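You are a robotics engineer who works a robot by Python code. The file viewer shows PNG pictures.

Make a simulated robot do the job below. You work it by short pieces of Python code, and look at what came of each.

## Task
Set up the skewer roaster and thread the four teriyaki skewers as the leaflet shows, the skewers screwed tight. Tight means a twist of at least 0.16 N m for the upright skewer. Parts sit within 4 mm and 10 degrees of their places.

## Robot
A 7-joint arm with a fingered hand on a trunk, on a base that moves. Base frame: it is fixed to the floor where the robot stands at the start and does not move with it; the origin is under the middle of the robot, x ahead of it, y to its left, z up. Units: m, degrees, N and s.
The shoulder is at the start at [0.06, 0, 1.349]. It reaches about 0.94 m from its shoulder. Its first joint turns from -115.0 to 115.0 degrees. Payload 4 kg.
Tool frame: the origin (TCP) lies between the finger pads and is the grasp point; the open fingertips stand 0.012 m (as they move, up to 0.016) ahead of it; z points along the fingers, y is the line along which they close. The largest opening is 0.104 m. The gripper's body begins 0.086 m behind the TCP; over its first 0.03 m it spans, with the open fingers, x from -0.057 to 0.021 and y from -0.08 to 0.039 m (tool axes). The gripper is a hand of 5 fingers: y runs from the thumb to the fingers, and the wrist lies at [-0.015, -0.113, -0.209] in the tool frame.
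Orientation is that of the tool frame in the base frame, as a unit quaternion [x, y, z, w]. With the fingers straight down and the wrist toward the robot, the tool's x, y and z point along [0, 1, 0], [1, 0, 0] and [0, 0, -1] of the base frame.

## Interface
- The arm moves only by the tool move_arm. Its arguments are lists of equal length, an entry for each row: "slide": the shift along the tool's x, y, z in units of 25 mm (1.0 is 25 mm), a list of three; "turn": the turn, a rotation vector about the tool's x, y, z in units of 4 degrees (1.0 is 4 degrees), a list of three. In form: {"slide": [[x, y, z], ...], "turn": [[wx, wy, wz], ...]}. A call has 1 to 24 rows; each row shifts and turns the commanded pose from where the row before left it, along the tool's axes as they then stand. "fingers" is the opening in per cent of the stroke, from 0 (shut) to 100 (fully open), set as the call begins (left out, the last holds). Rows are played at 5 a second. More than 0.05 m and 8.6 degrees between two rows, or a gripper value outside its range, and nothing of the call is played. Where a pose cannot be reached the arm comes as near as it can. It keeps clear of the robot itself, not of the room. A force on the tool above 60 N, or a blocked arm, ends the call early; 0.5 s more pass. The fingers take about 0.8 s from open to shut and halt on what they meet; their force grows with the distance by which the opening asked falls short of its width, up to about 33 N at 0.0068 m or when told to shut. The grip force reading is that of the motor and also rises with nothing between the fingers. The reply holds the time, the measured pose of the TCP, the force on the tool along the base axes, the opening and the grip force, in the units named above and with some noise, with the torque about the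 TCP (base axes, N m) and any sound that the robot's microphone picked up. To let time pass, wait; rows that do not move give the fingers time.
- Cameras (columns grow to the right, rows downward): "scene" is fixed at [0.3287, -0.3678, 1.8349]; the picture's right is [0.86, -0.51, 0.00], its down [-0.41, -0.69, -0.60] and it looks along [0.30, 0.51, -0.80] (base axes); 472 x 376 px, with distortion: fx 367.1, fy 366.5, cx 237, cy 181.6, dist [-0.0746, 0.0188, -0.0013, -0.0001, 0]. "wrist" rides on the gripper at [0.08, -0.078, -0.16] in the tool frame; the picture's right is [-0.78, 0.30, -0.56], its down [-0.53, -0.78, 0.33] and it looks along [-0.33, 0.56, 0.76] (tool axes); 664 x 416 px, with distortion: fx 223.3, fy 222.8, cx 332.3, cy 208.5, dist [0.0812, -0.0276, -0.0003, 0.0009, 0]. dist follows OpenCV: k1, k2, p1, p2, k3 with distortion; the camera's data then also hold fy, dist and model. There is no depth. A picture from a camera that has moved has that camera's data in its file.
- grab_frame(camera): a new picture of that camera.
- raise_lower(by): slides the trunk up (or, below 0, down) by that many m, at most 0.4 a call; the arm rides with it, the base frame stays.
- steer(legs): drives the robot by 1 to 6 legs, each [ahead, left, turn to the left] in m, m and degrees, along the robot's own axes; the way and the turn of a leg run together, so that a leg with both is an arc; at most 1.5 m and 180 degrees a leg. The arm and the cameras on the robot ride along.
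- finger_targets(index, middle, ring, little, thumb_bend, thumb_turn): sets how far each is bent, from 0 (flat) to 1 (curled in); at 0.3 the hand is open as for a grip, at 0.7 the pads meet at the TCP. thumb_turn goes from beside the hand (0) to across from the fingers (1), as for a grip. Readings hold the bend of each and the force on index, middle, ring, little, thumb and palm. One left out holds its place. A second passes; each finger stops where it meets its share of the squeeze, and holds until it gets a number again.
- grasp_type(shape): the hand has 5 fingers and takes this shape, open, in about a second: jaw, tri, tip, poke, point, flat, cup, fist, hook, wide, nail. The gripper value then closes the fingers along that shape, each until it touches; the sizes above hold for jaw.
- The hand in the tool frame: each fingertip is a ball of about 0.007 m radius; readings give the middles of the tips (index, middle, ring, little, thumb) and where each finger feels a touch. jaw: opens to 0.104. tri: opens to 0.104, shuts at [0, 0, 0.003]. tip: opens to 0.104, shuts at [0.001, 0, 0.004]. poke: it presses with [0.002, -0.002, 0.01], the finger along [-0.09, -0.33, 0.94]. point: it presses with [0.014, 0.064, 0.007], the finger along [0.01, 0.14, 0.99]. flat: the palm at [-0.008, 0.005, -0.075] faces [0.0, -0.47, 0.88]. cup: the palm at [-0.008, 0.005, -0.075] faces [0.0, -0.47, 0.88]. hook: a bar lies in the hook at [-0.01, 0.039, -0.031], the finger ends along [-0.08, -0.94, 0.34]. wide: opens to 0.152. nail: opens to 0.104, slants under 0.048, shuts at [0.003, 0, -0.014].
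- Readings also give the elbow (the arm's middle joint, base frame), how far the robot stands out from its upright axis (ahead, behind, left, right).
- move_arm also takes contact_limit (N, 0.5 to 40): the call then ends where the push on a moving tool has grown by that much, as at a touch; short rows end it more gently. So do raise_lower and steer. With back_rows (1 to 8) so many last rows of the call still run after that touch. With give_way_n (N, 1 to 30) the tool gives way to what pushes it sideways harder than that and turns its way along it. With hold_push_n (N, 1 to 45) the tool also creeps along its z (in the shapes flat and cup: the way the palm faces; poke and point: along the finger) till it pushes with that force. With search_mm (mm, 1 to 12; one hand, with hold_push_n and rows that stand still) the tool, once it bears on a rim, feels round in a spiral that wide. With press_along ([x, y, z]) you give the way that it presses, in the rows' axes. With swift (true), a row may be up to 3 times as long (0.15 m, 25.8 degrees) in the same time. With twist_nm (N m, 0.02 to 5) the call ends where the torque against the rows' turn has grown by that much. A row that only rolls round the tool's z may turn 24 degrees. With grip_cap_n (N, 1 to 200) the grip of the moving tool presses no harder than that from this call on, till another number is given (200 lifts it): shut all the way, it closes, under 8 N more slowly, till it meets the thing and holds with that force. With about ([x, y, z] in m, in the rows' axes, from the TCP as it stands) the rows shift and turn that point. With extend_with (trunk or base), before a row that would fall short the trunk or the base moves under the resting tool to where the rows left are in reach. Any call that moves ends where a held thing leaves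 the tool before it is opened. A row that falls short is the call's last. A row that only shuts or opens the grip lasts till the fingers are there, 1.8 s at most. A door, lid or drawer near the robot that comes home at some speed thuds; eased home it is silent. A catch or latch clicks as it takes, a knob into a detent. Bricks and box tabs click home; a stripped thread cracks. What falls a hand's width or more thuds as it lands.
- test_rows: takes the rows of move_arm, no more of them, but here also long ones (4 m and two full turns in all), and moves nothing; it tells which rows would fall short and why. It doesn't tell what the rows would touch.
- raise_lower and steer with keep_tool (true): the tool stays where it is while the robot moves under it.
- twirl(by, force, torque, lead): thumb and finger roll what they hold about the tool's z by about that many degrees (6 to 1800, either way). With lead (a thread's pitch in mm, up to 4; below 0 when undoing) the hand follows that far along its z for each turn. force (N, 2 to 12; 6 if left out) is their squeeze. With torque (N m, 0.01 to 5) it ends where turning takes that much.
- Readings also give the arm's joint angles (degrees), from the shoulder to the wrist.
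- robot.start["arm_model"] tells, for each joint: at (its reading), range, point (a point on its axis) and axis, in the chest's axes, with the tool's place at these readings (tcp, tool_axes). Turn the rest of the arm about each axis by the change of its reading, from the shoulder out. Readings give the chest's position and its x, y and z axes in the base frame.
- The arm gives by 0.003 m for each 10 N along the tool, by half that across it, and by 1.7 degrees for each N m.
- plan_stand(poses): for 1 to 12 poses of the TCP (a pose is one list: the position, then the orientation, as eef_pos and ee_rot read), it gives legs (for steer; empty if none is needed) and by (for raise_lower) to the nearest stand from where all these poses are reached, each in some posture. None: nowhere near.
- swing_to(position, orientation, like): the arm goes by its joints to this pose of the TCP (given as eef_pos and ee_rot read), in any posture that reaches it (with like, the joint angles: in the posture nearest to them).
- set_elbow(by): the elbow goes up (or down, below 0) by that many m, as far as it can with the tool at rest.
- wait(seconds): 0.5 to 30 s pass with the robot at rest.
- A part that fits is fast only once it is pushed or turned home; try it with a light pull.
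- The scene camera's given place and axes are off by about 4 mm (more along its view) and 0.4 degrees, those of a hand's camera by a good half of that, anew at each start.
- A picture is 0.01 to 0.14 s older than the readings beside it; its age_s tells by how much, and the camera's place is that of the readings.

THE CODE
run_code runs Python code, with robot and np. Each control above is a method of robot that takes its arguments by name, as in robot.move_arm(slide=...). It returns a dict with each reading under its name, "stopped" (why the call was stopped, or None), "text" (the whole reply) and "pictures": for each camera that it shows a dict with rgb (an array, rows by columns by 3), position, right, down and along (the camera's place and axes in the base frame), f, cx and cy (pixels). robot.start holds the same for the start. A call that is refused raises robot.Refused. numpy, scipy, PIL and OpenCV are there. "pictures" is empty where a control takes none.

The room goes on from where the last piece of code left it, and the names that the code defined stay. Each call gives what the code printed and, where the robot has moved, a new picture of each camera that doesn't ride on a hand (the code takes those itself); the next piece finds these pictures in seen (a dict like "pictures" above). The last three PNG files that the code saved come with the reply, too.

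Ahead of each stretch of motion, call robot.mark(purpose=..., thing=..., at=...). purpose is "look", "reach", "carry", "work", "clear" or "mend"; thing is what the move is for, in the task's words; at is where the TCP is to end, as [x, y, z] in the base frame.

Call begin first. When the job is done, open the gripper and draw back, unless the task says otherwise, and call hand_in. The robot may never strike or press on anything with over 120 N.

Request:
begin()

```text
The code runs in /workdir/runs/start0.
time_s: 0.0
eef_pos: [0.5089, -0.2929, 1.1144]
ee_rot: [0.707, 0.707, 0.0, 0.0]
ft_force: [-0.1, 0.1, -0.3]
moment: [0.01, 0.01, -0.04]
width: 0.1035
gripper_force: 0.0
shape: jaw
bend: [0.3, 0.3, 0.3, 0.3, 0.3, 0.97]
finger forces: [0.1, 0.1, 0.0, 0.0, 0.0, 0.0]
fingertips: [[0.006, 0.058, 0.003], [-0.0112, 0.0591, 0.0038], [-0.0284, 0.0591, 0.0002], [-0.0426, 0.0571, -0.0193], [0.0001, -0.0588, 0.0019]]
joint angles: [72.2, 52.2, 40.6, 99.1, -14.8, 11.5, -37.6]
elbow: [0.1438, -0.2623, 1.5636]
trunk travel left (down, up): [-0.929, 0.061]
robot x, y, heading: [-0.0016, -0.0013, 0.0]
stands out: [0.585, 0.276, 0.276, 0.362]
chest position: [0.0014, -0.0002, 1.3482]
chest axes: [[1.0, 0.0, -0.0011], [0.0, 1.0, 0.0008], [0.0011, -0.0008, 1.0]]
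at 0 s; pictures: scene
```

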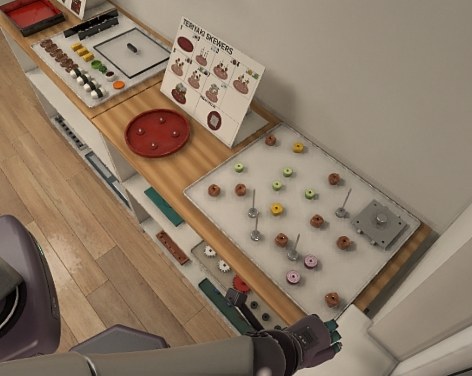

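```python
from PIL import Image
import cv2, os
print(os.getcwd())
print({k:v for k,v in robot.start.items() if k not in('pictures','text')})
s=robot.grab_frame(camera='scene')
print(s.keys())
P=s['pictures']['scene'] if 'pictures' in s else s
print({k:v for k,v in P.items() if k!='rgb'})
im=Image.fromarray(P['rgb'])
im.resize((1416,1128),Image.LANCZOS).save('scene.png')
im.crop((150,5,280,160)).resize((1040,1240),Image.LANCZOS).save('leaf.png')
w=robot.grab_frame(camera='wrist')
W=w['pictures']['wrist'] if 'pictures' in w else w
print({k:v for k,v in W.items() if k!='rgb'})
Image.fromarray(W['rgb']).resize((1328,832),Image.LANCZOS).save('wrist.png')
```

```text
/workdir/runs/start0
{'stopped': None, 'time_s': 0.0, 'eef_pos': [0.5089, -0.2929, 1.1144], 'ee_rot': [0.707, 0.707, 0.0, 0.0], 'ft_force': [-0.1, 0.1, -0.3], 'moment': [0.01, 0.01, -0.04], 'width': 0.1035, 'gripper_force': 0.0, 'shape': 'jaw', 'bend': [0.3, 0.3, 0.3, 0.3, 0.3, 0.97], 'finger forces': [0.1, 0.1, 0.0, 0.0, 0.0, 0.0], 'fingertips': [[0.006, 0.058, 0.003], [-0.0112, 0.0591, 0.0038], [-0.0284, 0.0591, 0.0002], [-0.0426, 0.0571, -0.0193], [0.0001, -0.0588, 0.0019]], 'joint angles': [72.2, 52.2, 40.6, 99.1, -14.8, 11.5, -37.6], 'elbow': [0.1438, -0.2623, 1.5636], 'trunk travel left (down, up)': [-0.929, 0.061], 'robot x, y, heading': [-0.0016, -0.0013, 0.0], 'stands out': [0.585, 0.276, 0.276, 0.362], 'chest position': [0.0014, -0.0002, 1.3482], 'chest axes': [[1.0, 0.0, -0.0011], [0.0, 1.0, 0.0008], [0.0011, -0.0008, 1.0]], 'arm_model': {'at': [72.17, 52.16, 40.64, 99.07, -14.84, 11.48, -37.62], 'range': [[-112.0, 112.0], [-18.0, 155.0], [-147.0, 147.0], [2.0, 152.0], [-164.0, 164.0], [-115.0, 115.0], [-172.0, 172.0]], 'point': [[0.0587, 0.001, -0.0998], [0.0586, 0.0011, 0.0002], [0.0839, -0.0778, 0.0647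], [0.143, -0.2619, 0.2152], [0.2231, -0.2756, 0.1382], [0.3934, -0.3048, -0.0255], [0.4356, -0.3049, -0.0814]], 'axis': [[0.0011, -0.0008, -1.0], [0.952, 0.3062, 0.0008], [0.2412, -0.7513, 0.6143], [0.5995, 0.6131, 0.5145], [0.7156, -0.1227, -0.6876], [0.4877, 0.7926, 0.3661], [0.6018, -0.0014, -0.7986]], 'slides': [False, False, False, False, False, False, False], 'tcp': [0.5069, -0.2902, -0.2347], 'tool_axes': [[0.0002, 1.0, -0.0016], [1.0, -0.0002, 0.0], [0.0, -0.0016, -1.0]]}}
dict_keys(['stopped', 'text', 'taken', 'pictures'])
{'position': array([ 0.3287, -0.3678,  1.8349]), 'right': array([ 0.8596, -0.5109,  0.    ]), 'down': array([-0.4103, -0.6903, -0.596 ]), 'along': array([ 0.3045,  0.5123, -0.803 ]), 'f': 367.1, 'cx': 237.0, 'cy': 181.6, 'fy': 366.5, 'dist': array([-0.0746,  0.0188, -0.0013, -0.0001,  0.    ]), 'model': 'radial', 'age_s': 0.099}
{'position': array([ 0.4317, -0.2109,  1.273 ]), 'right': array([ 0.2973, -0.7758,  0.5567]), 'down': array([-0.7774, -0.5351, -0.3305]), 'along': array([ 0.5543, -0.3345, -0.7622]), 'f': 223.3, 'cx': 332.3, 'cy': 208.5, 'fy': 222.8, 'dist': array([ 0.0812, -0.0276, -0.0003,  0.0009,  0.    ]), 'model': 'radial', 'age_s': 0.047}
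at 0 s; pictures: scene.png, leaf.png, wrist.png
```

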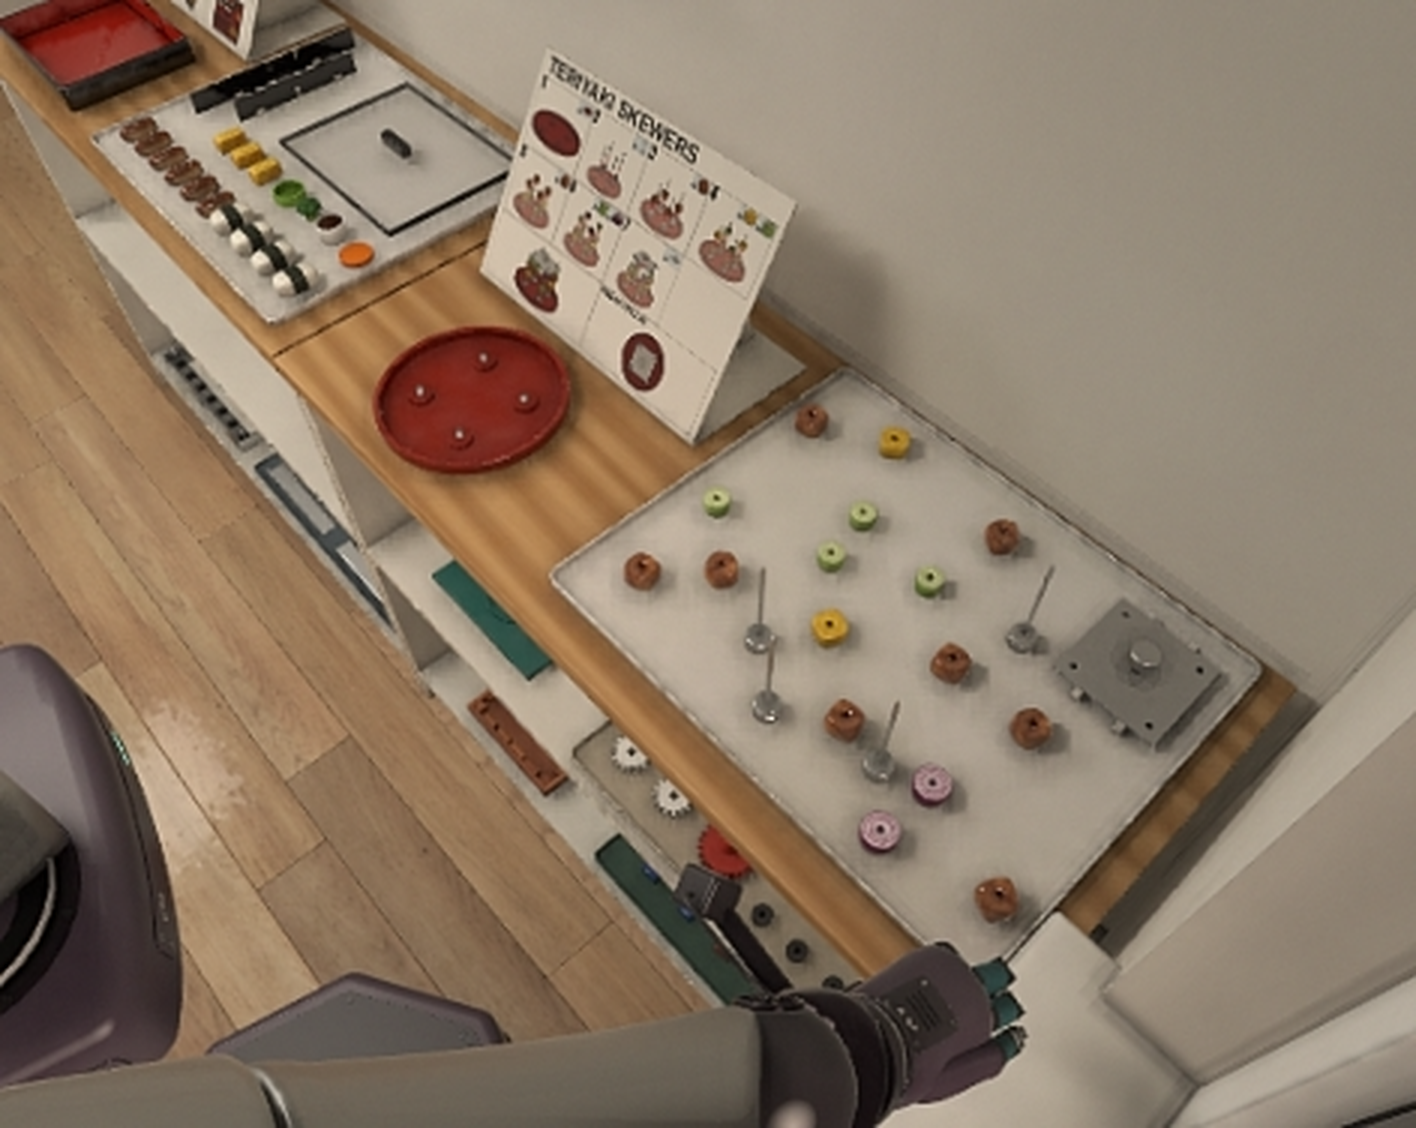

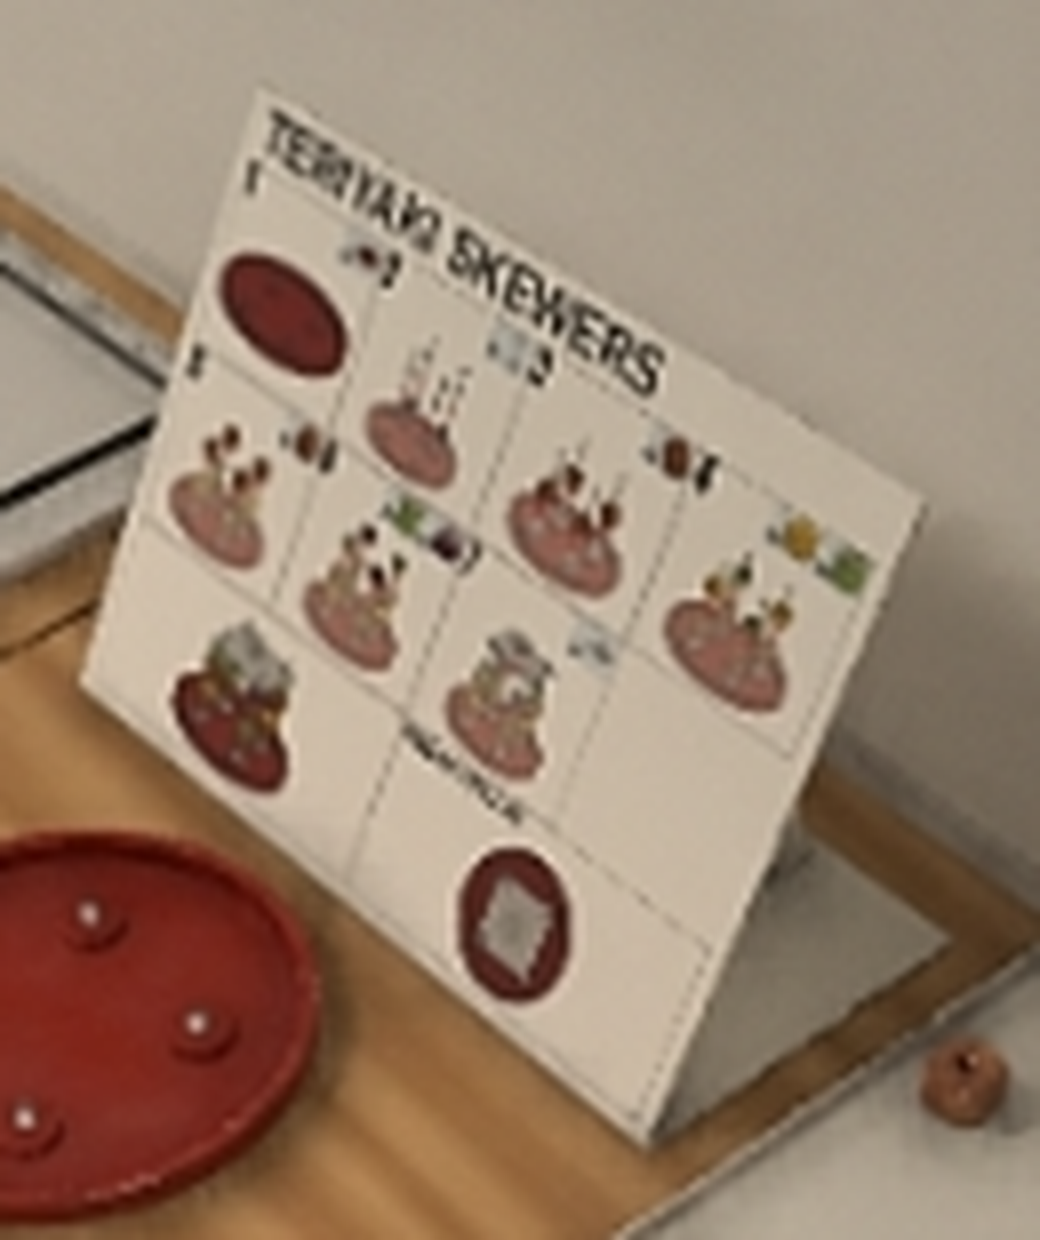

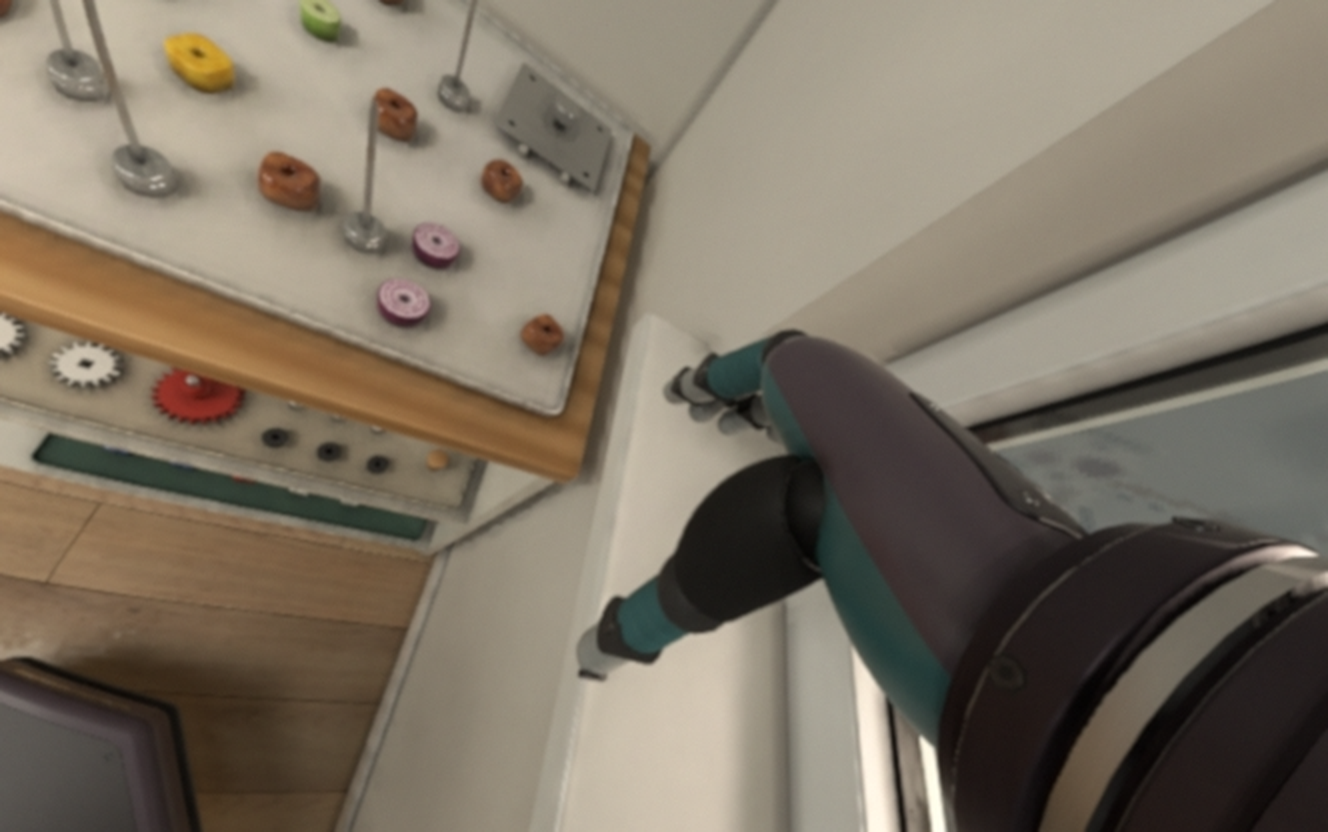

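```python
from scipy.spatial.transform import Rotation as Rot
from scipy.optimize import least_squares
import pickle
def grab(cam,n=1):
    acc=None
    for i in range(n):
        P=robot.grab_frame(camera=cam)['pictures'][cam]
        acc=P['rgb'].astype(np.float32) if acc is None else acc+P['rgb']
    P=dict(P); P['rgb']=np.clip(acc/n+.5,0,255).astype(np.uint8)
    return P
def KD(P):
    return np.array([[P['f'],0,P['cx']],[0,P.get('fy',P['f']),P['cy']],[0,0,1.]]),np.array(P['dist'],float)
def Rc(P):
    M=np.array([P['right'],P['down'],P['along']],float).T
    u,_,vt=np.linalg.svd(M); return u@vt
def ray(P,uv):
    K,D=KD(P)
    xy=cv2.undistortPointsIter(np.array([[uv]],float),K,D,None,None,(3,100,1e-10))[0,0]
    d=Rc(P)@np.array([xy[0],xy[1],1.]); return np.array(P['position'],float),d/np.linalg.norm(d)
def proj(P,X):
    K,D=KD(P); X=np.atleast_2d(np.array(X,float))
    c=(X-P['position'])@Rc(P)
    uv,_=cv2.projectPoints(c.reshape(-1,1,3),np.zeros(3),np.zeros(3),K,D)
    return uv.reshape(-1,2)
def onz(P,uv,z):
    o,d=ray(P,uv); return o+d*(z-o[2])/d[2]
def tri(obs):
    A=np.zeros((3,3));b=np.zeros(3);rs=[]
    for P,uv in obs:
        o,d=ray(P,uv);M=np.eye(3)-np.outer(d,d);A+=M;b+=M@o;rs.append((o,M))
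    X=np.linalg.solve(A,b)
    return X,[float(np.linalg.norm(M@(X-o))) for o,M in rs]
from PIL import ImageDraw
def crop(P,box,s,name,pts=None,grid=10):
    im=Image.fromarray(P['rgb']).crop(box).resize(((box[2]-box[0])*s,(box[3]-box[1])*s),Image.BICUBIC)
    d=ImageDraw.Draw(im)
    if grid:
        for x in range((box[0]//grid+1)*grid,box[2],grid):
            X=(x-box[0]+.5)*s; d.line([X,0,X,8],fill=(0,0,255)); d.text((X+2,8),str(x),fill=(0,0,255))
        for y in range((box[1]//grid+1)*grid,box[3],grid):
            Y=(y-box[1]+.5)*s; d.line([0,Y,8,Y],fill=(0,0,255)); d.text((10,Y-5),str(y),fill=(0,0,255))
    if pts is not None:
        for p in pts:
            X=(p[0]-box[0]+.5)*s;Y=(p[1]-box[1]+.5)*s
            d.ellipse([X-2,Y-2,X+2,Y+2],outline=(0,255,255))
    if name: im.save(name)
    return im
np.set_printoptions(precision=4,suppress=True,linewidth=150)
S0=grab('scene',12); W0=grab('wrist',12)
crop(S0,(180,115,425,325),6,'a.png',grid=20)
crop(W0,(0,0,330,215),4,'b.png',grid=20)
crop(S0,(118,100,198,165),14,'c.png')
f3=lambda x,y:((x+.5)/3-.5,(y+.5)/3-.5)
f2=lambda x,y:((x+.5)/2-.5,(y+.5)/2-.5)
for n,a,b in [('onion1',(880,829),(404,298)),('onion2',(932,783),(436,240)),('yel',(829,624),(199,52)),('green',(929,579),(321,12)),('tip3',(897,703),(374,100)),('knob',(1145,653),(567,105)),('chk',(997,892),(545,328)),('hole',(1150,726),(592,172)),('hole2',(1073,665),(507,118))]:
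    print(n,tri([(S0,f3(*a)),(W0,f2(*b))]))
```

```text
onion1 (array([ 0.6492, -0.12  ,  0.9054]), [0.0006329812852148108, 0.0006329812852148248])
onion2 (array([ 0.7152, -0.108 ,  0.9069]), [0.001563914416339311, 0.0015639144163393003])
yel (array([0.7302, 0.0808, 0.9083]), [0.0007296945980483757, 0.0007296945980486295])
green (array([0.8517, 0.0761, 0.9043]), [0.0014853576203773733, 0.0014853576203772596])
tip3 (array([ 0.6849, -0.068 ,  1.0238]), [0.0013478804896297548, 0.0013478804896295863])
knob (array([ 0.9678, -0.1116,  0.9267]), [0.0026202103186677515, 0.0026202103186678005])
chk (array([ 0.6994, -0.2205,  0.9132]), [0.0008213174499878426, 0.0008213174499878639])
hole (array([ 0.9243, -0.1709,  0.9139]), [0.0016176068665812481, 0.0016176068665812637])
hole2 (array([ 0.9148, -0.0749,  0.8996]), [0.004477015744607773, 0.004477015744607811])
at 0 s; pictures: a.png, b.png, c.png
```

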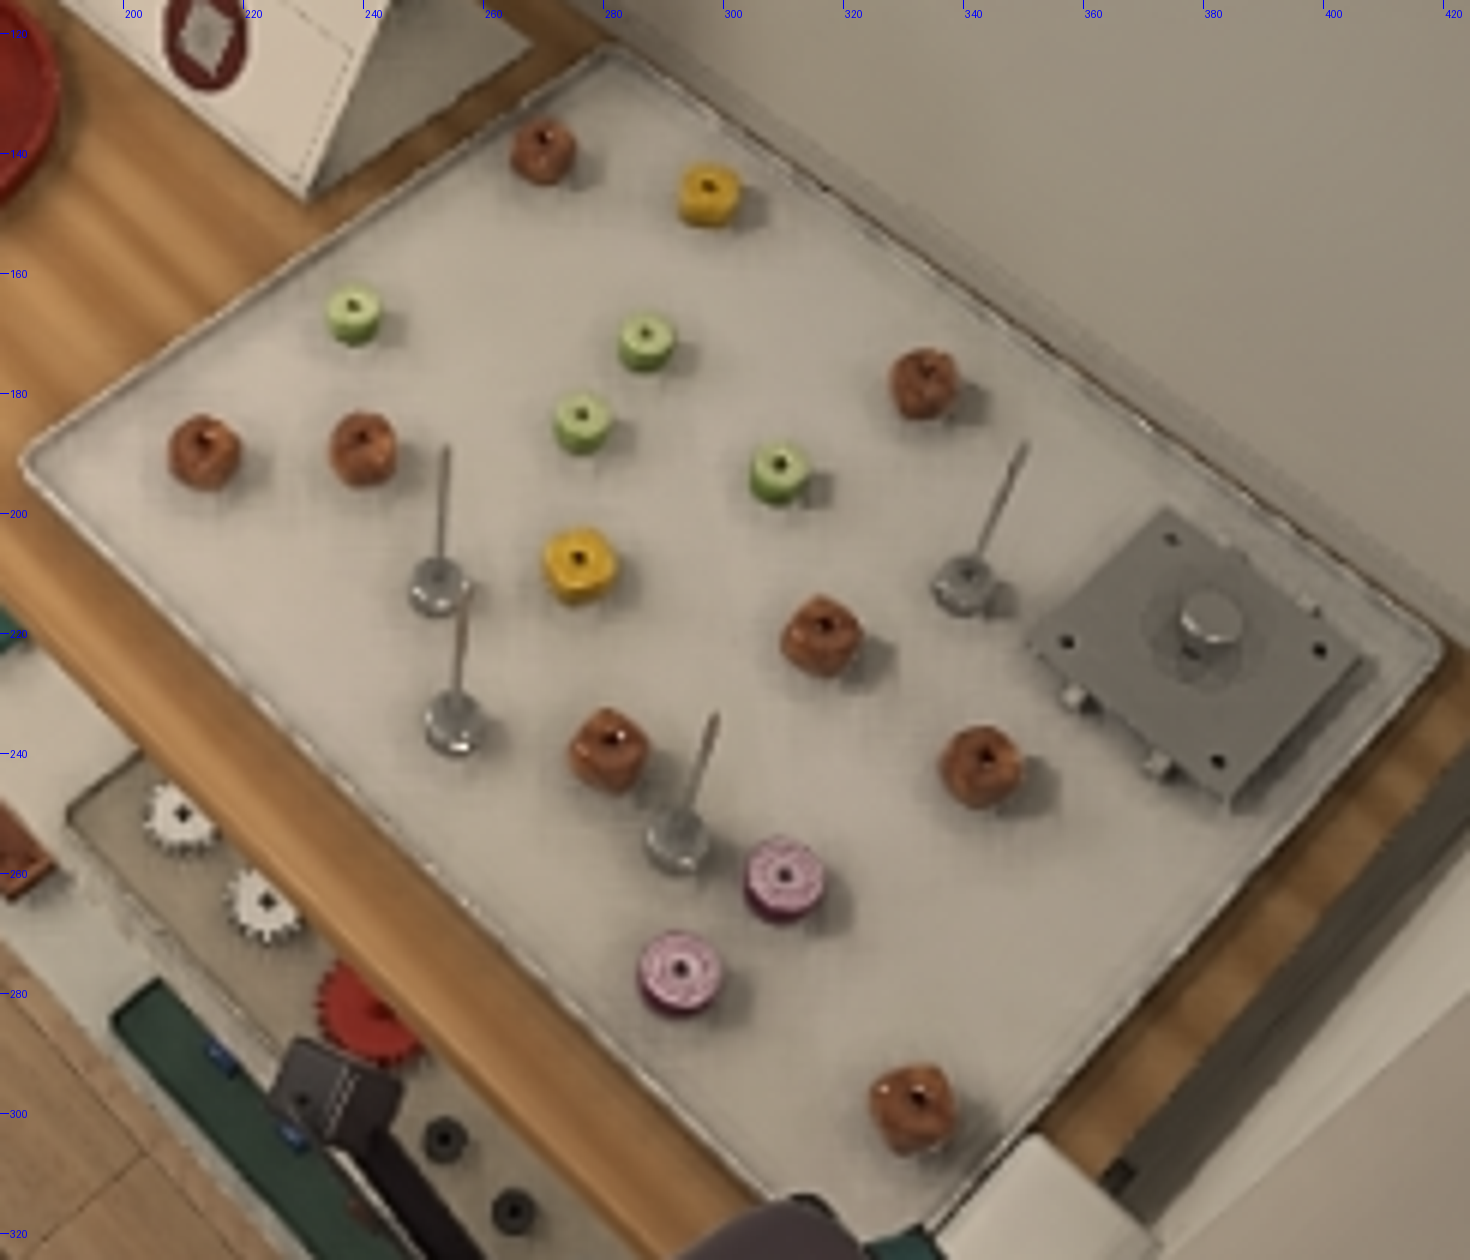

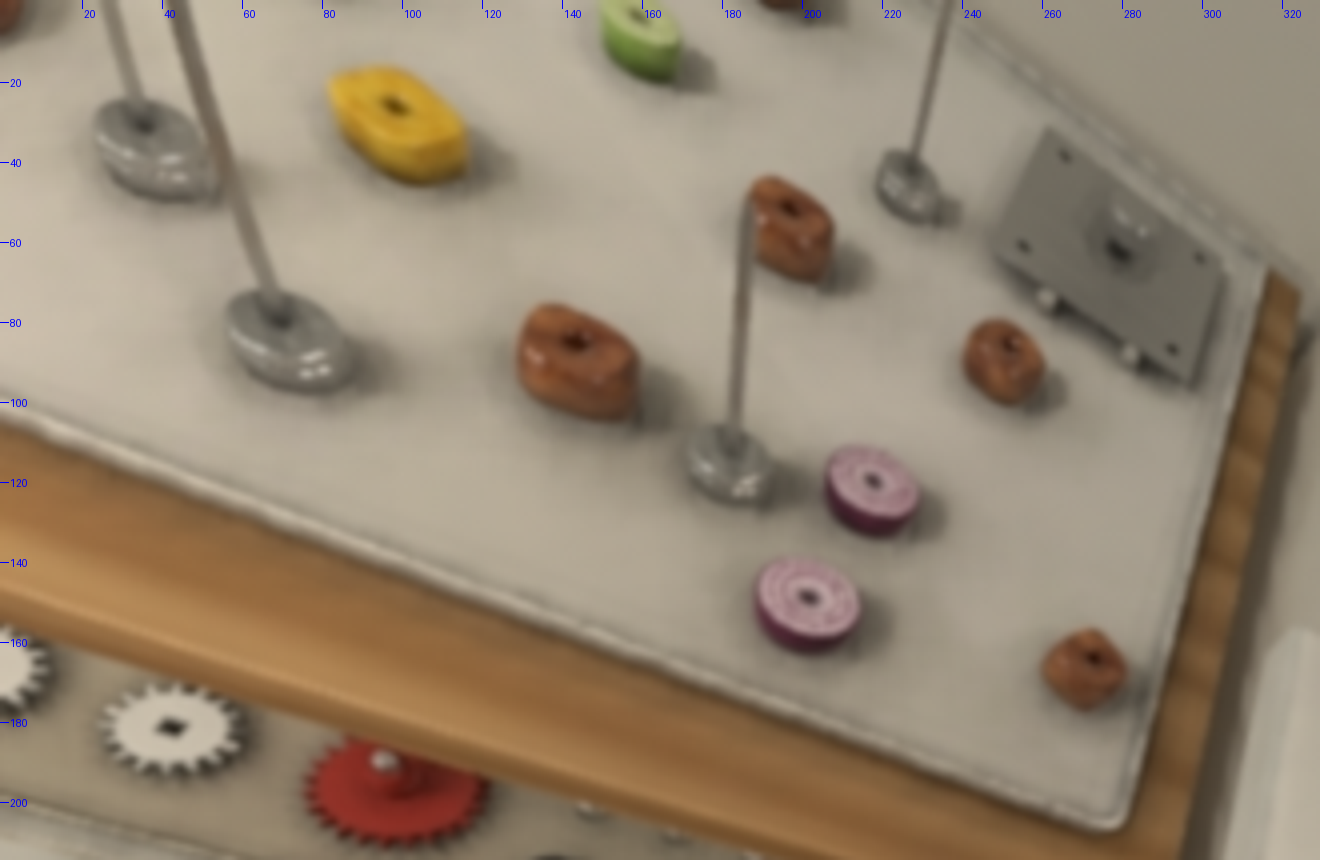

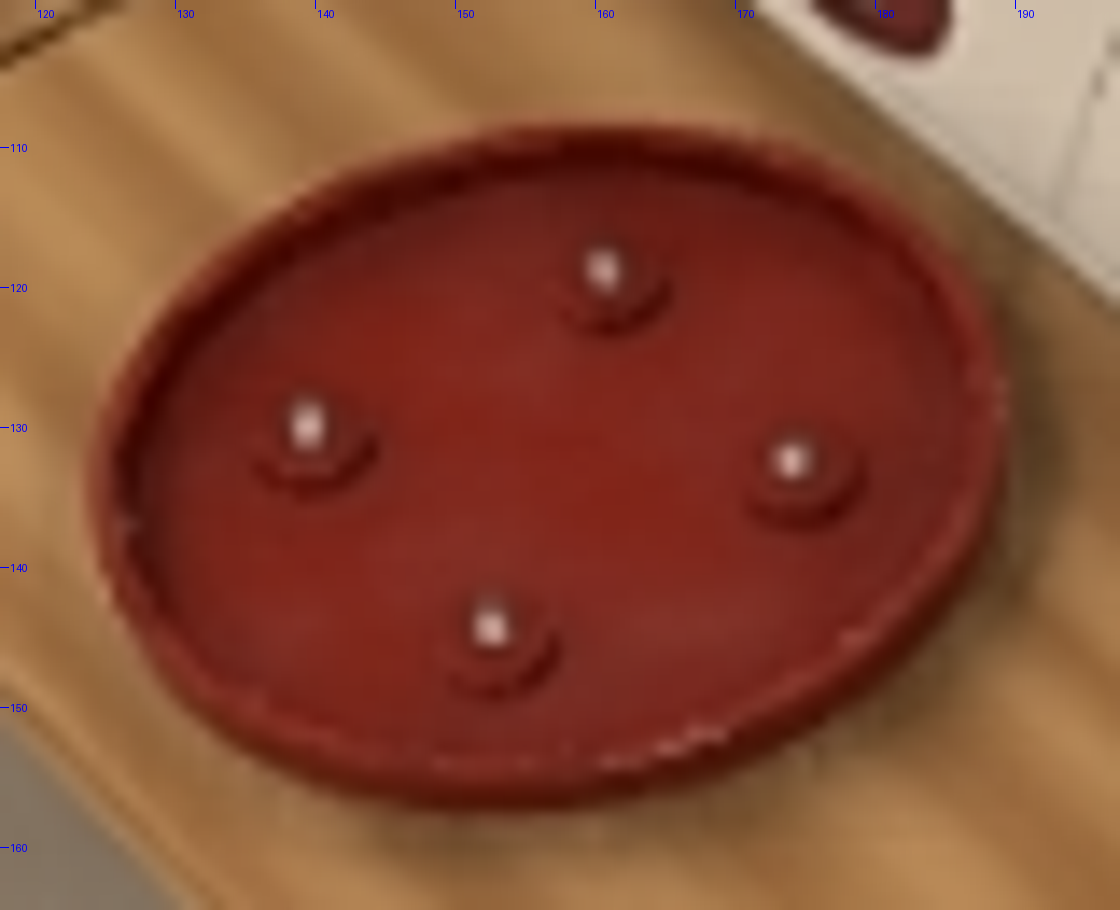

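```python
fa=lambda x,y:((x+.5)/6-.5+180,(y+.5)/6-.5+115)
fc=lambda x,y:((x+.5)/14-.5+118,(y+.5)/14-.5+100)
food0={'c1':(543,137),'c2':(203,441),'c3':(362,438),'c4':(926,372),'c5':(825,625),'c6':(611,739),'c7':(985,756),'c8':(918,1099),
'y1':(709,187),'y2':(579,558),'g1':(353,306),'g2':(645,333),'g3':(581,414),'g4':(780,464),'o1':(785,875),'o2':(680,969)}
for k,v in food0.items(): print(k,onz(S0,fa(*v),0.912 if k[0]=='c' else 0.906))
for k,b,t in [('s1',(439,580),(446,447)),('s2',(457,715),(464,585)),('s3',(680,835),(716,712)),('s4',(966,578),(1026,440))]:
    print(k,onz(S0,fa(*b),0.90),onz(S0,fa(*t),1.024))
for v in [(603,270),(308,425),(792,460),(491,627)]: print('stud',onz(S0,fc(*v),0.905))
for v in [(88,480),(1008,420),(590,122),(500,790)]: print('rim',onz(S0,fc(*v),0.90))
for v in [(20,462),(612,45),(1445,645)]: print('tray',onz(S0,fa(*v),0.895))
for v in [(1171,539),(1067,642),(1320,650),(1218,762)]: print('hole',onz(S0,fa(*v),0.905))
L=[onz(S0,f3(*v),0.885) for v in [(482,271),(694,441),(806,372)]];print('leaf',L)
for v in [(275,355),(400,505),(880,975),(1298,690)]: print('counter',onz(S0,f3(*v),0.885))
# leaflet rectified
src=np.float32([f3(548,48),f3(796,203),f3(694,441),f3(482,271)])
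H=cv2.getPerspectiveTransform(src,np.float32([[0,0],[1200,0],[1200,1100],[0,1100]]))
Image.fromarray(cv2.warpPerspective(S0['rgb'],H,(1200,1100),flags=cv2.INTER_LANCZOS4)).save('leaf.png')
for v in [(548,48),(796,203)]:
    print([onz(S0,f3(*v),z) for z in (1.1,1.15,1.2)])
```

```text
c1 [0.8735 0.3259 0.912 ]
c2 [0.6032 0.2368 0.912 ]
c3 [0.6746 0.1965 0.912 ]
c4 [0.9536 0.0806 0.912 ]
c5 [ 0.8107 -0.0152  0.912 ]
c6 [ 0.6854 -0.0128  0.912 ]
c7 [ 0.8312 -0.1111  0.912 ]
c8 [ 0.6994 -0.2234  0.912 ]
y1 [0.9367 0.25   0.906 ]
y2 [0.732  0.0814 0.906 ]
g1 [0.7181 0.2784 0.906 ]
g2 [0.8437 0.182  0.906 ]
g3 [0.7834 0.1549 0.906 ]
g4 [0.8537 0.0757 0.906 ]
o1 [ 0.7161 -0.1089  0.906 ]
o2 [ 0.6485 -0.1209  0.906 ]
s1 [0.6672 0.1094 0.9   ] [0.6627 0.1044 1.024 ]
s2 [0.634  0.0404 0.9   ] [0.6302 0.0384 1.024 ]
s3 [ 0.689  -0.0659  0.9   ] [ 0.6869 -0.068   1.024 ]
s4 [ 0.8951 -0.0256  0.9   ] [ 0.8922 -0.0279  1.024 ]
stud [0.588  0.6118 0.905 ]
stud [0.5009 0.5987 0.905 ]
stud [0.6015 0.5239 0.905 ]
stud [0.514  0.5102 0.905 ]
rim [0.4464 0.6147 0.9   ]
rim [0.6561 0.5132 0.9   ]
rim [0.6092 0.6715 0.9   ]
rim [0.4962 0.4646 0.9   ]
tray [0.5196 0.2848 0.895 ]
tray [0.9623 0.381  0.895 ]
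tray [ 1.0805 -0.1799  0.895 ]
hole [ 0.9976 -0.0637  0.905 ]
hole [ 0.9109 -0.0819  0.905 ]
hole [ 1.0161 -0.151   0.905 ]
hole [ 0.9287 -0.1698  0.905 ]
leaf [array([0.6587, 0.7863, 0.885 ]), array([0.7482, 0.3788, 0.885 ]), array([0.9225, 0.4069, 0.885 ])]
counter [0.3708 0.7733 0.885 ]
counter [0.4197 0.4638 0.885 ]
counter [ 0.5801 -0.2217  0.885 ]
counter [ 1.0999 -0.2157  0.885 ]
[array([0.8328, 0.8913, 1.1   ]), array([0.7985, 0.8057, 1.15  ]), array([0.7642, 0.72  , 1.2   ])]
[array([0.9243, 0.455 , 1.1   ]), array([0.8838, 0.399 , 1.15  ]), array([0.8433, 0.343 , 1.2   ])]
at 0 s; pictures: leaf.png
```

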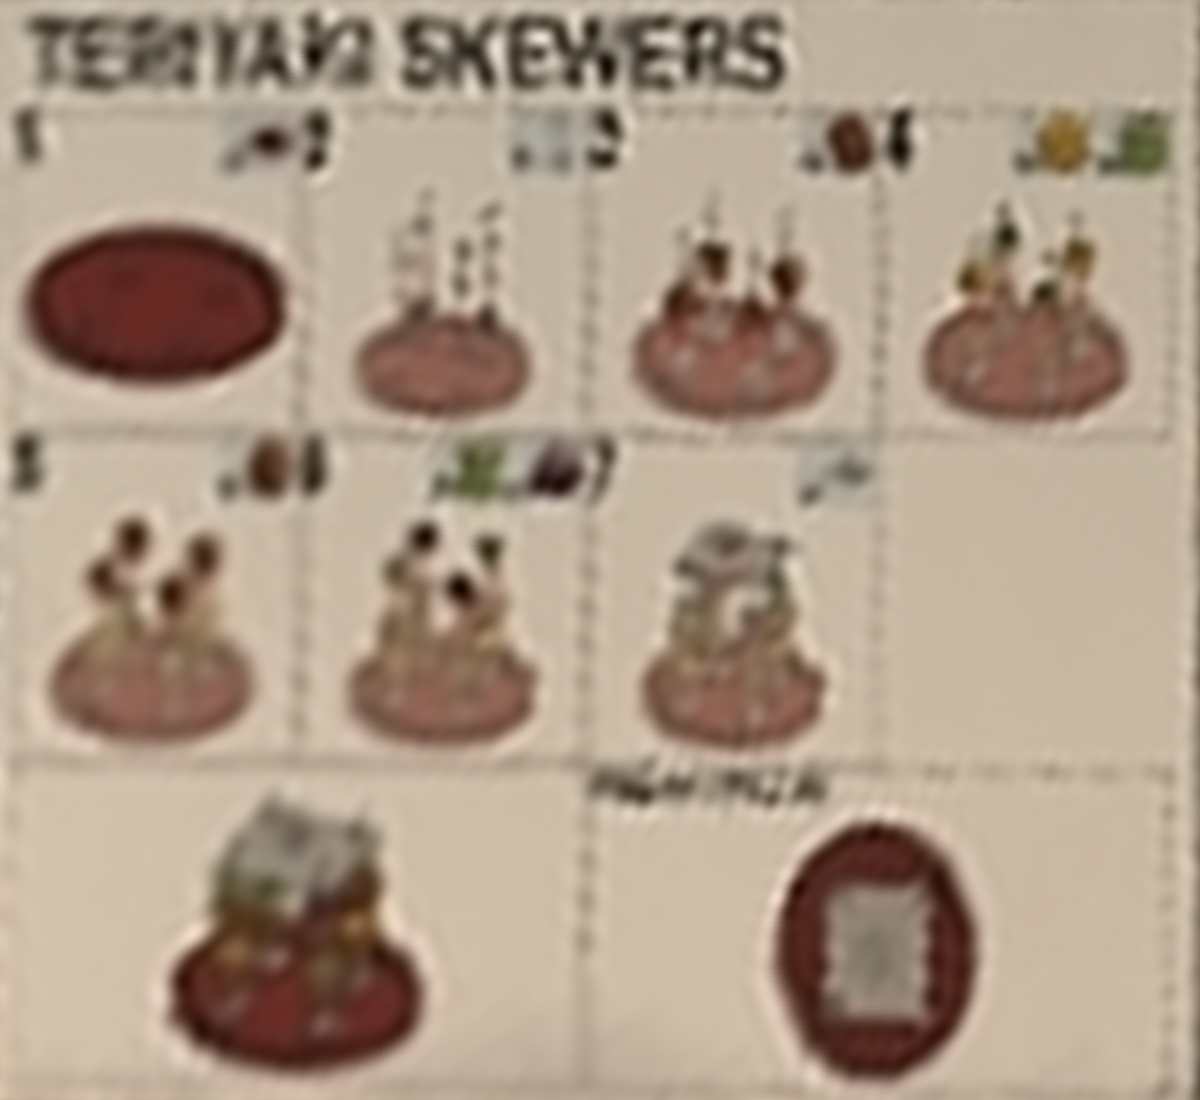

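```python
nrm=np.array([.978,.206,0])
for n,a,b in [('shelf corner',(700,1000),None)]: pass
for v in [(432,695),(160,345),(745,1020)]:
    for z in (0,0.05,0.1): 
        X=onz(S0,f3(*v),z); print('shelf bottom',v,X,round(X@nrm,3))
for v in [(0,215),(300,320),(578,478)]:
    X=onz(W0,f2(*v),0.87); print('edge',X,round(X@nrm,3))
for v in [(430,555),(0,445)]:
    X=onz(W0,f2(*v),0.05); print('bottom w',X,round(X@nrm,3))
print('sill',tri([(S0,f3(1060,913)),(W0,f2(648,316))]))
for v in [(355,975),(490,1015),(212,1045)]:
    print('base',[onz(S0,f3(*v),z) for z in (0.2,0.3,0.4)])
for v in [(20,660),(175,705)]:
    print('base w',[onz(W0,f2(*v),z) for z in (0.2,0.3,0.4)])
def Ry(yaw,tilt=0,pitch=0):
    R0=np.array([[0,1,0],[1,0,0],[0,0,-1.]]).T
    return Rot.from_euler('z',yaw,degrees=True).as_matrix()@R0@Rot.from_euler('y',tilt,degrees=True).as_matrix()@Rot.from_euler('x',pitch,degrees=True).as_matrix()
q=lambda R:list(Rot.from_matrix(R).as_quat())
poses=[[0.963,-0.117,0.92]+q(Ry(0)),[0.954,0.08,0.90]+q(Ry(0)),[0.937,0.25,0.90]+q(Ry(10)),[0.588,0.612,0.95]+q(Ry(30)),[0.5,0.6,1.08]+q(Ry(30)),[0.70,-0.223,0.9]+q(Ry(0))]
print(robot.plan_stand(poses=[[float(x) for x in p] for p in poses]))
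```

```text
shelf bottom (432, 695) [ 0.3877  0.7705 -0.    ] 0.538
shelf bottom (432, 695) [0.3861 0.7395 0.05  ] 0.53
shelf bottom (432, 695) [0.3845 0.7085 0.1   ] 0.522
shelf bottom (160, 345) [ 0.1729  2.0231 -0.    ] 0.586
shelf bottom (160, 345) [0.1771 1.9579 0.05  ] 0.577
shelf bottom (160, 345) [0.1814 1.8928 0.1   ] 0.567
shelf bottom (745, 1020) [ 0.589  -0.0326  0.    ] 0.569
shelf bottom (745, 1020) [ 0.5819 -0.0417  0.05  ] 0.561
shelf bottom (745, 1020) [ 0.5748 -0.0508  0.1   ] 0.552
edge [0.5647 0.0767 0.87  ] 0.568
edge [ 0.6042 -0.0726  0.87  ] 0.576
edge [ 0.6041 -0.3237  0.87  ] 0.524
bottom w [ 0.6097 -0.3141  0.05  ] 0.532
bottom w [0.498  0.3618 0.05  ] 0.562
sill (array([ 0.6851, -0.2758,  1.0231]), [0.000299852223940727, 0.00029985222394088025])
base [array([0.1037, 0.2703, 0.2   ]), array([0.1174, 0.2313, 0.3   ]), array([0.1312, 0.1923, 0.4   ])]
base [array([0.2516, 0.1204, 0.2   ]), array([0.2563, 0.0906, 0.3   ]), array([0.261 , 0.0607, 0.4   ])]
base [array([-0.1097,  0.2785,  0.2   ]), array([-0.0829,  0.239 ,  0.3   ]), array([-0.0561,  0.1995,  0.4   ])]
base w [array([0.2653, 0.0796, 0.2   ]), array([0.2809, 0.0525, 0.3   ]), array([0.2964, 0.0255, 0.4   ])]
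base w [array([ 0.2722, -0.1102,  0.2   ]), array([ 0.2871, -0.1196,  0.3   ]), array([ 0.3019, -0.129 ,  0.4   ])]
{'stopped': None, 'text': 'legs: [[0.225, 0.0, 0.0]]\nby: -0.2', 'legs': [[0.225, 0.0, 0.0]], 'by': -0.2, 'pictures': {}}
at 0 s; pictures: scene
```

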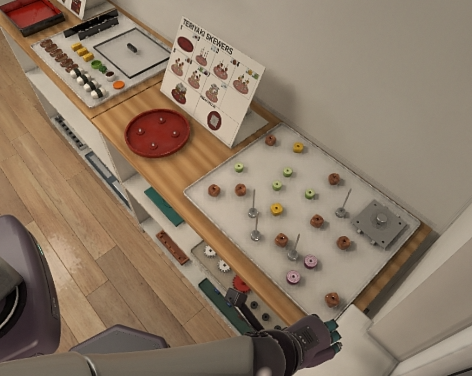

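```python
ST={}
def upd(r):
    ST['r']=r; ST['p']=np.array(r['eef_pos'],float); ST['R']=Rot.from_quat(r['ee_rot']).as_matrix(); return r
def yawof(R): return np.degrees(np.arctan2(R[1,1],R[0,1]))
def show(r,keys=('time_s','eef_pos','ft_force','moment','width','gripper_force','finger forces')):
    R=Rot.from_quat(r['ee_rot']).as_matrix()
    print({k:r.get(k) for k in keys},'yaw %.1f'%yawof(R),'zax',R[:,2].round(3),'stopped',r['stopped'])
upd(robot.start)
robot.mark(purpose='reach',thing='skewer',at=[0.74,-0.08,1.114])
r=upd(robot.steer(legs=[[0.19,0.082,12]]))
print(r['text'])
W1=grab('wrist',8)
crop(W1,(0,0,664,416),2,'b.png',grid=50)
```

```text
time_s: 2.1
eef_pos: [0.7334, -0.0779, 1.1122]
ee_rot: [0.63, 0.776, 0.0, -0.002]
ft_force: [-0.2, -1.3, -0.1]
moment: [0.01, 0.0, -0.02]
width: 0.1039
gripper_force: 0.0
shape: jaw
bend: [0.3, 0.3, 0.3, 0.3, 0.3, 0.97]
finger forces: [0.0, 0.1, 0.0, 0.0, 0.1, 0.0]
fingertips: [[0.006, 0.058, 0.003], [-0.0112, 0.0591, 0.0038], [-0.0284, 0.0591, 0.0002], [-0.0426, 0.0571, -0.0193], [0.0001, -0.0588, 0.0019]]
joint angles: [72.1, 52.2, 40.6, 99.0, -14.8, 11.6, -37.6]
elbow: [0.3716, -0.1245, 1.565]
trunk travel left (down, up): [-0.929, 0.061]
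robot x, y, heading: [0.1744, 0.0998, 11.9]
stands out: [0.586, 0.276, 0.276, 0.362]
chest position: [0.1775, 0.1012, 1.3488]
chest axes: [[0.9783, 0.207, -0.0014], [-0.207, 0.9783, 0.0007], [0.0015, -0.0004, 1.0]]
at 2 s; pictures: scene, b.png
```

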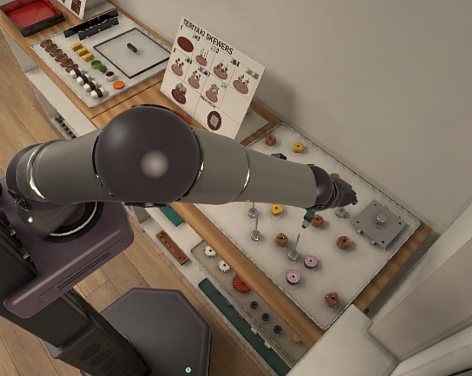

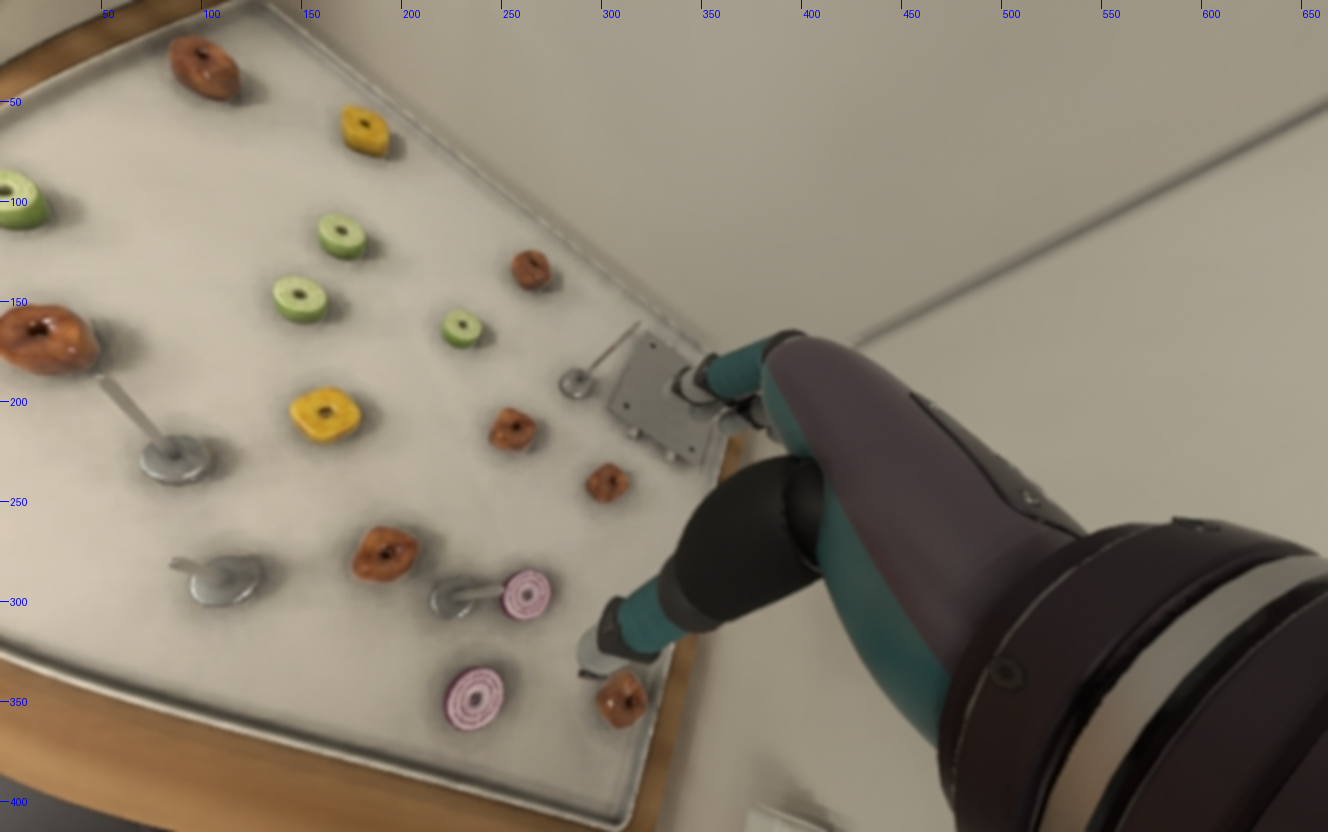

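```python
ps=[robot.grab_frame(camera='wrist') for i in range(6)]
print([p['pictures']['wrist']['position'] for p in ps]); print([p['pictures']['wrist']['along'] for p in ps]); print(ps[0]['text'],ps[0]['taken'])
print(np.std([p['pictures']['wrist']['rgb'][100:110,400:410].astype(float) for p in ps],axis=0).mean())
for P,r in ((W0,robot.start),(W1,ST['r'])):
    R=Rot.from_quat(r['ee_rot']).as_matrix()
    print(R.T@(P['position']-np.array(r['eef_pos'])),(R.T@Rc(P)).T)
crop(W1,(0,140,340,380),4,'b.png',grid=20)
crop(W1,(0,0,340,240),4,'a.png',grid=20)
```

```text
[array([ 0.6415, -0.0138,  1.2721]), array([ 0.6415, -0.0138,  1.2721]), array([ 0.6415, -0.0138,  1.2721]), array([ 0.6415, -0.0138,  1.2721]), array([ 0.6415, -0.0138,  1.2721]), array([ 0.6415, -0.0138,  1.2721])]
[array([ 0.609 , -0.2122, -0.7643]), array([ 0.609 , -0.2122, -0.7643]), array([ 0.609 , -0.2122, -0.7643]), array([ 0.609 , -0.2122, -0.7643]), array([ 0.609 , -0.2122, -0.7643]), array([ 0.609 , -0.2122, -0.7643])]
taken 
9.429457818382476
[ 0.082  -0.0772 -0.1586] [[-0.7757  0.2973 -0.5566]
 [-0.5351 -0.7774  0.3305]
 [-0.3345  0.5543  0.7622]]
[ 0.0821 -0.0772 -0.1595] [[-0.7757  0.2965 -0.557 ]
 [-0.5347 -0.7777  0.3306]
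 [-0.3352  0.5543  0.7618]]
at 2 s; pictures: b.png, a.png
```

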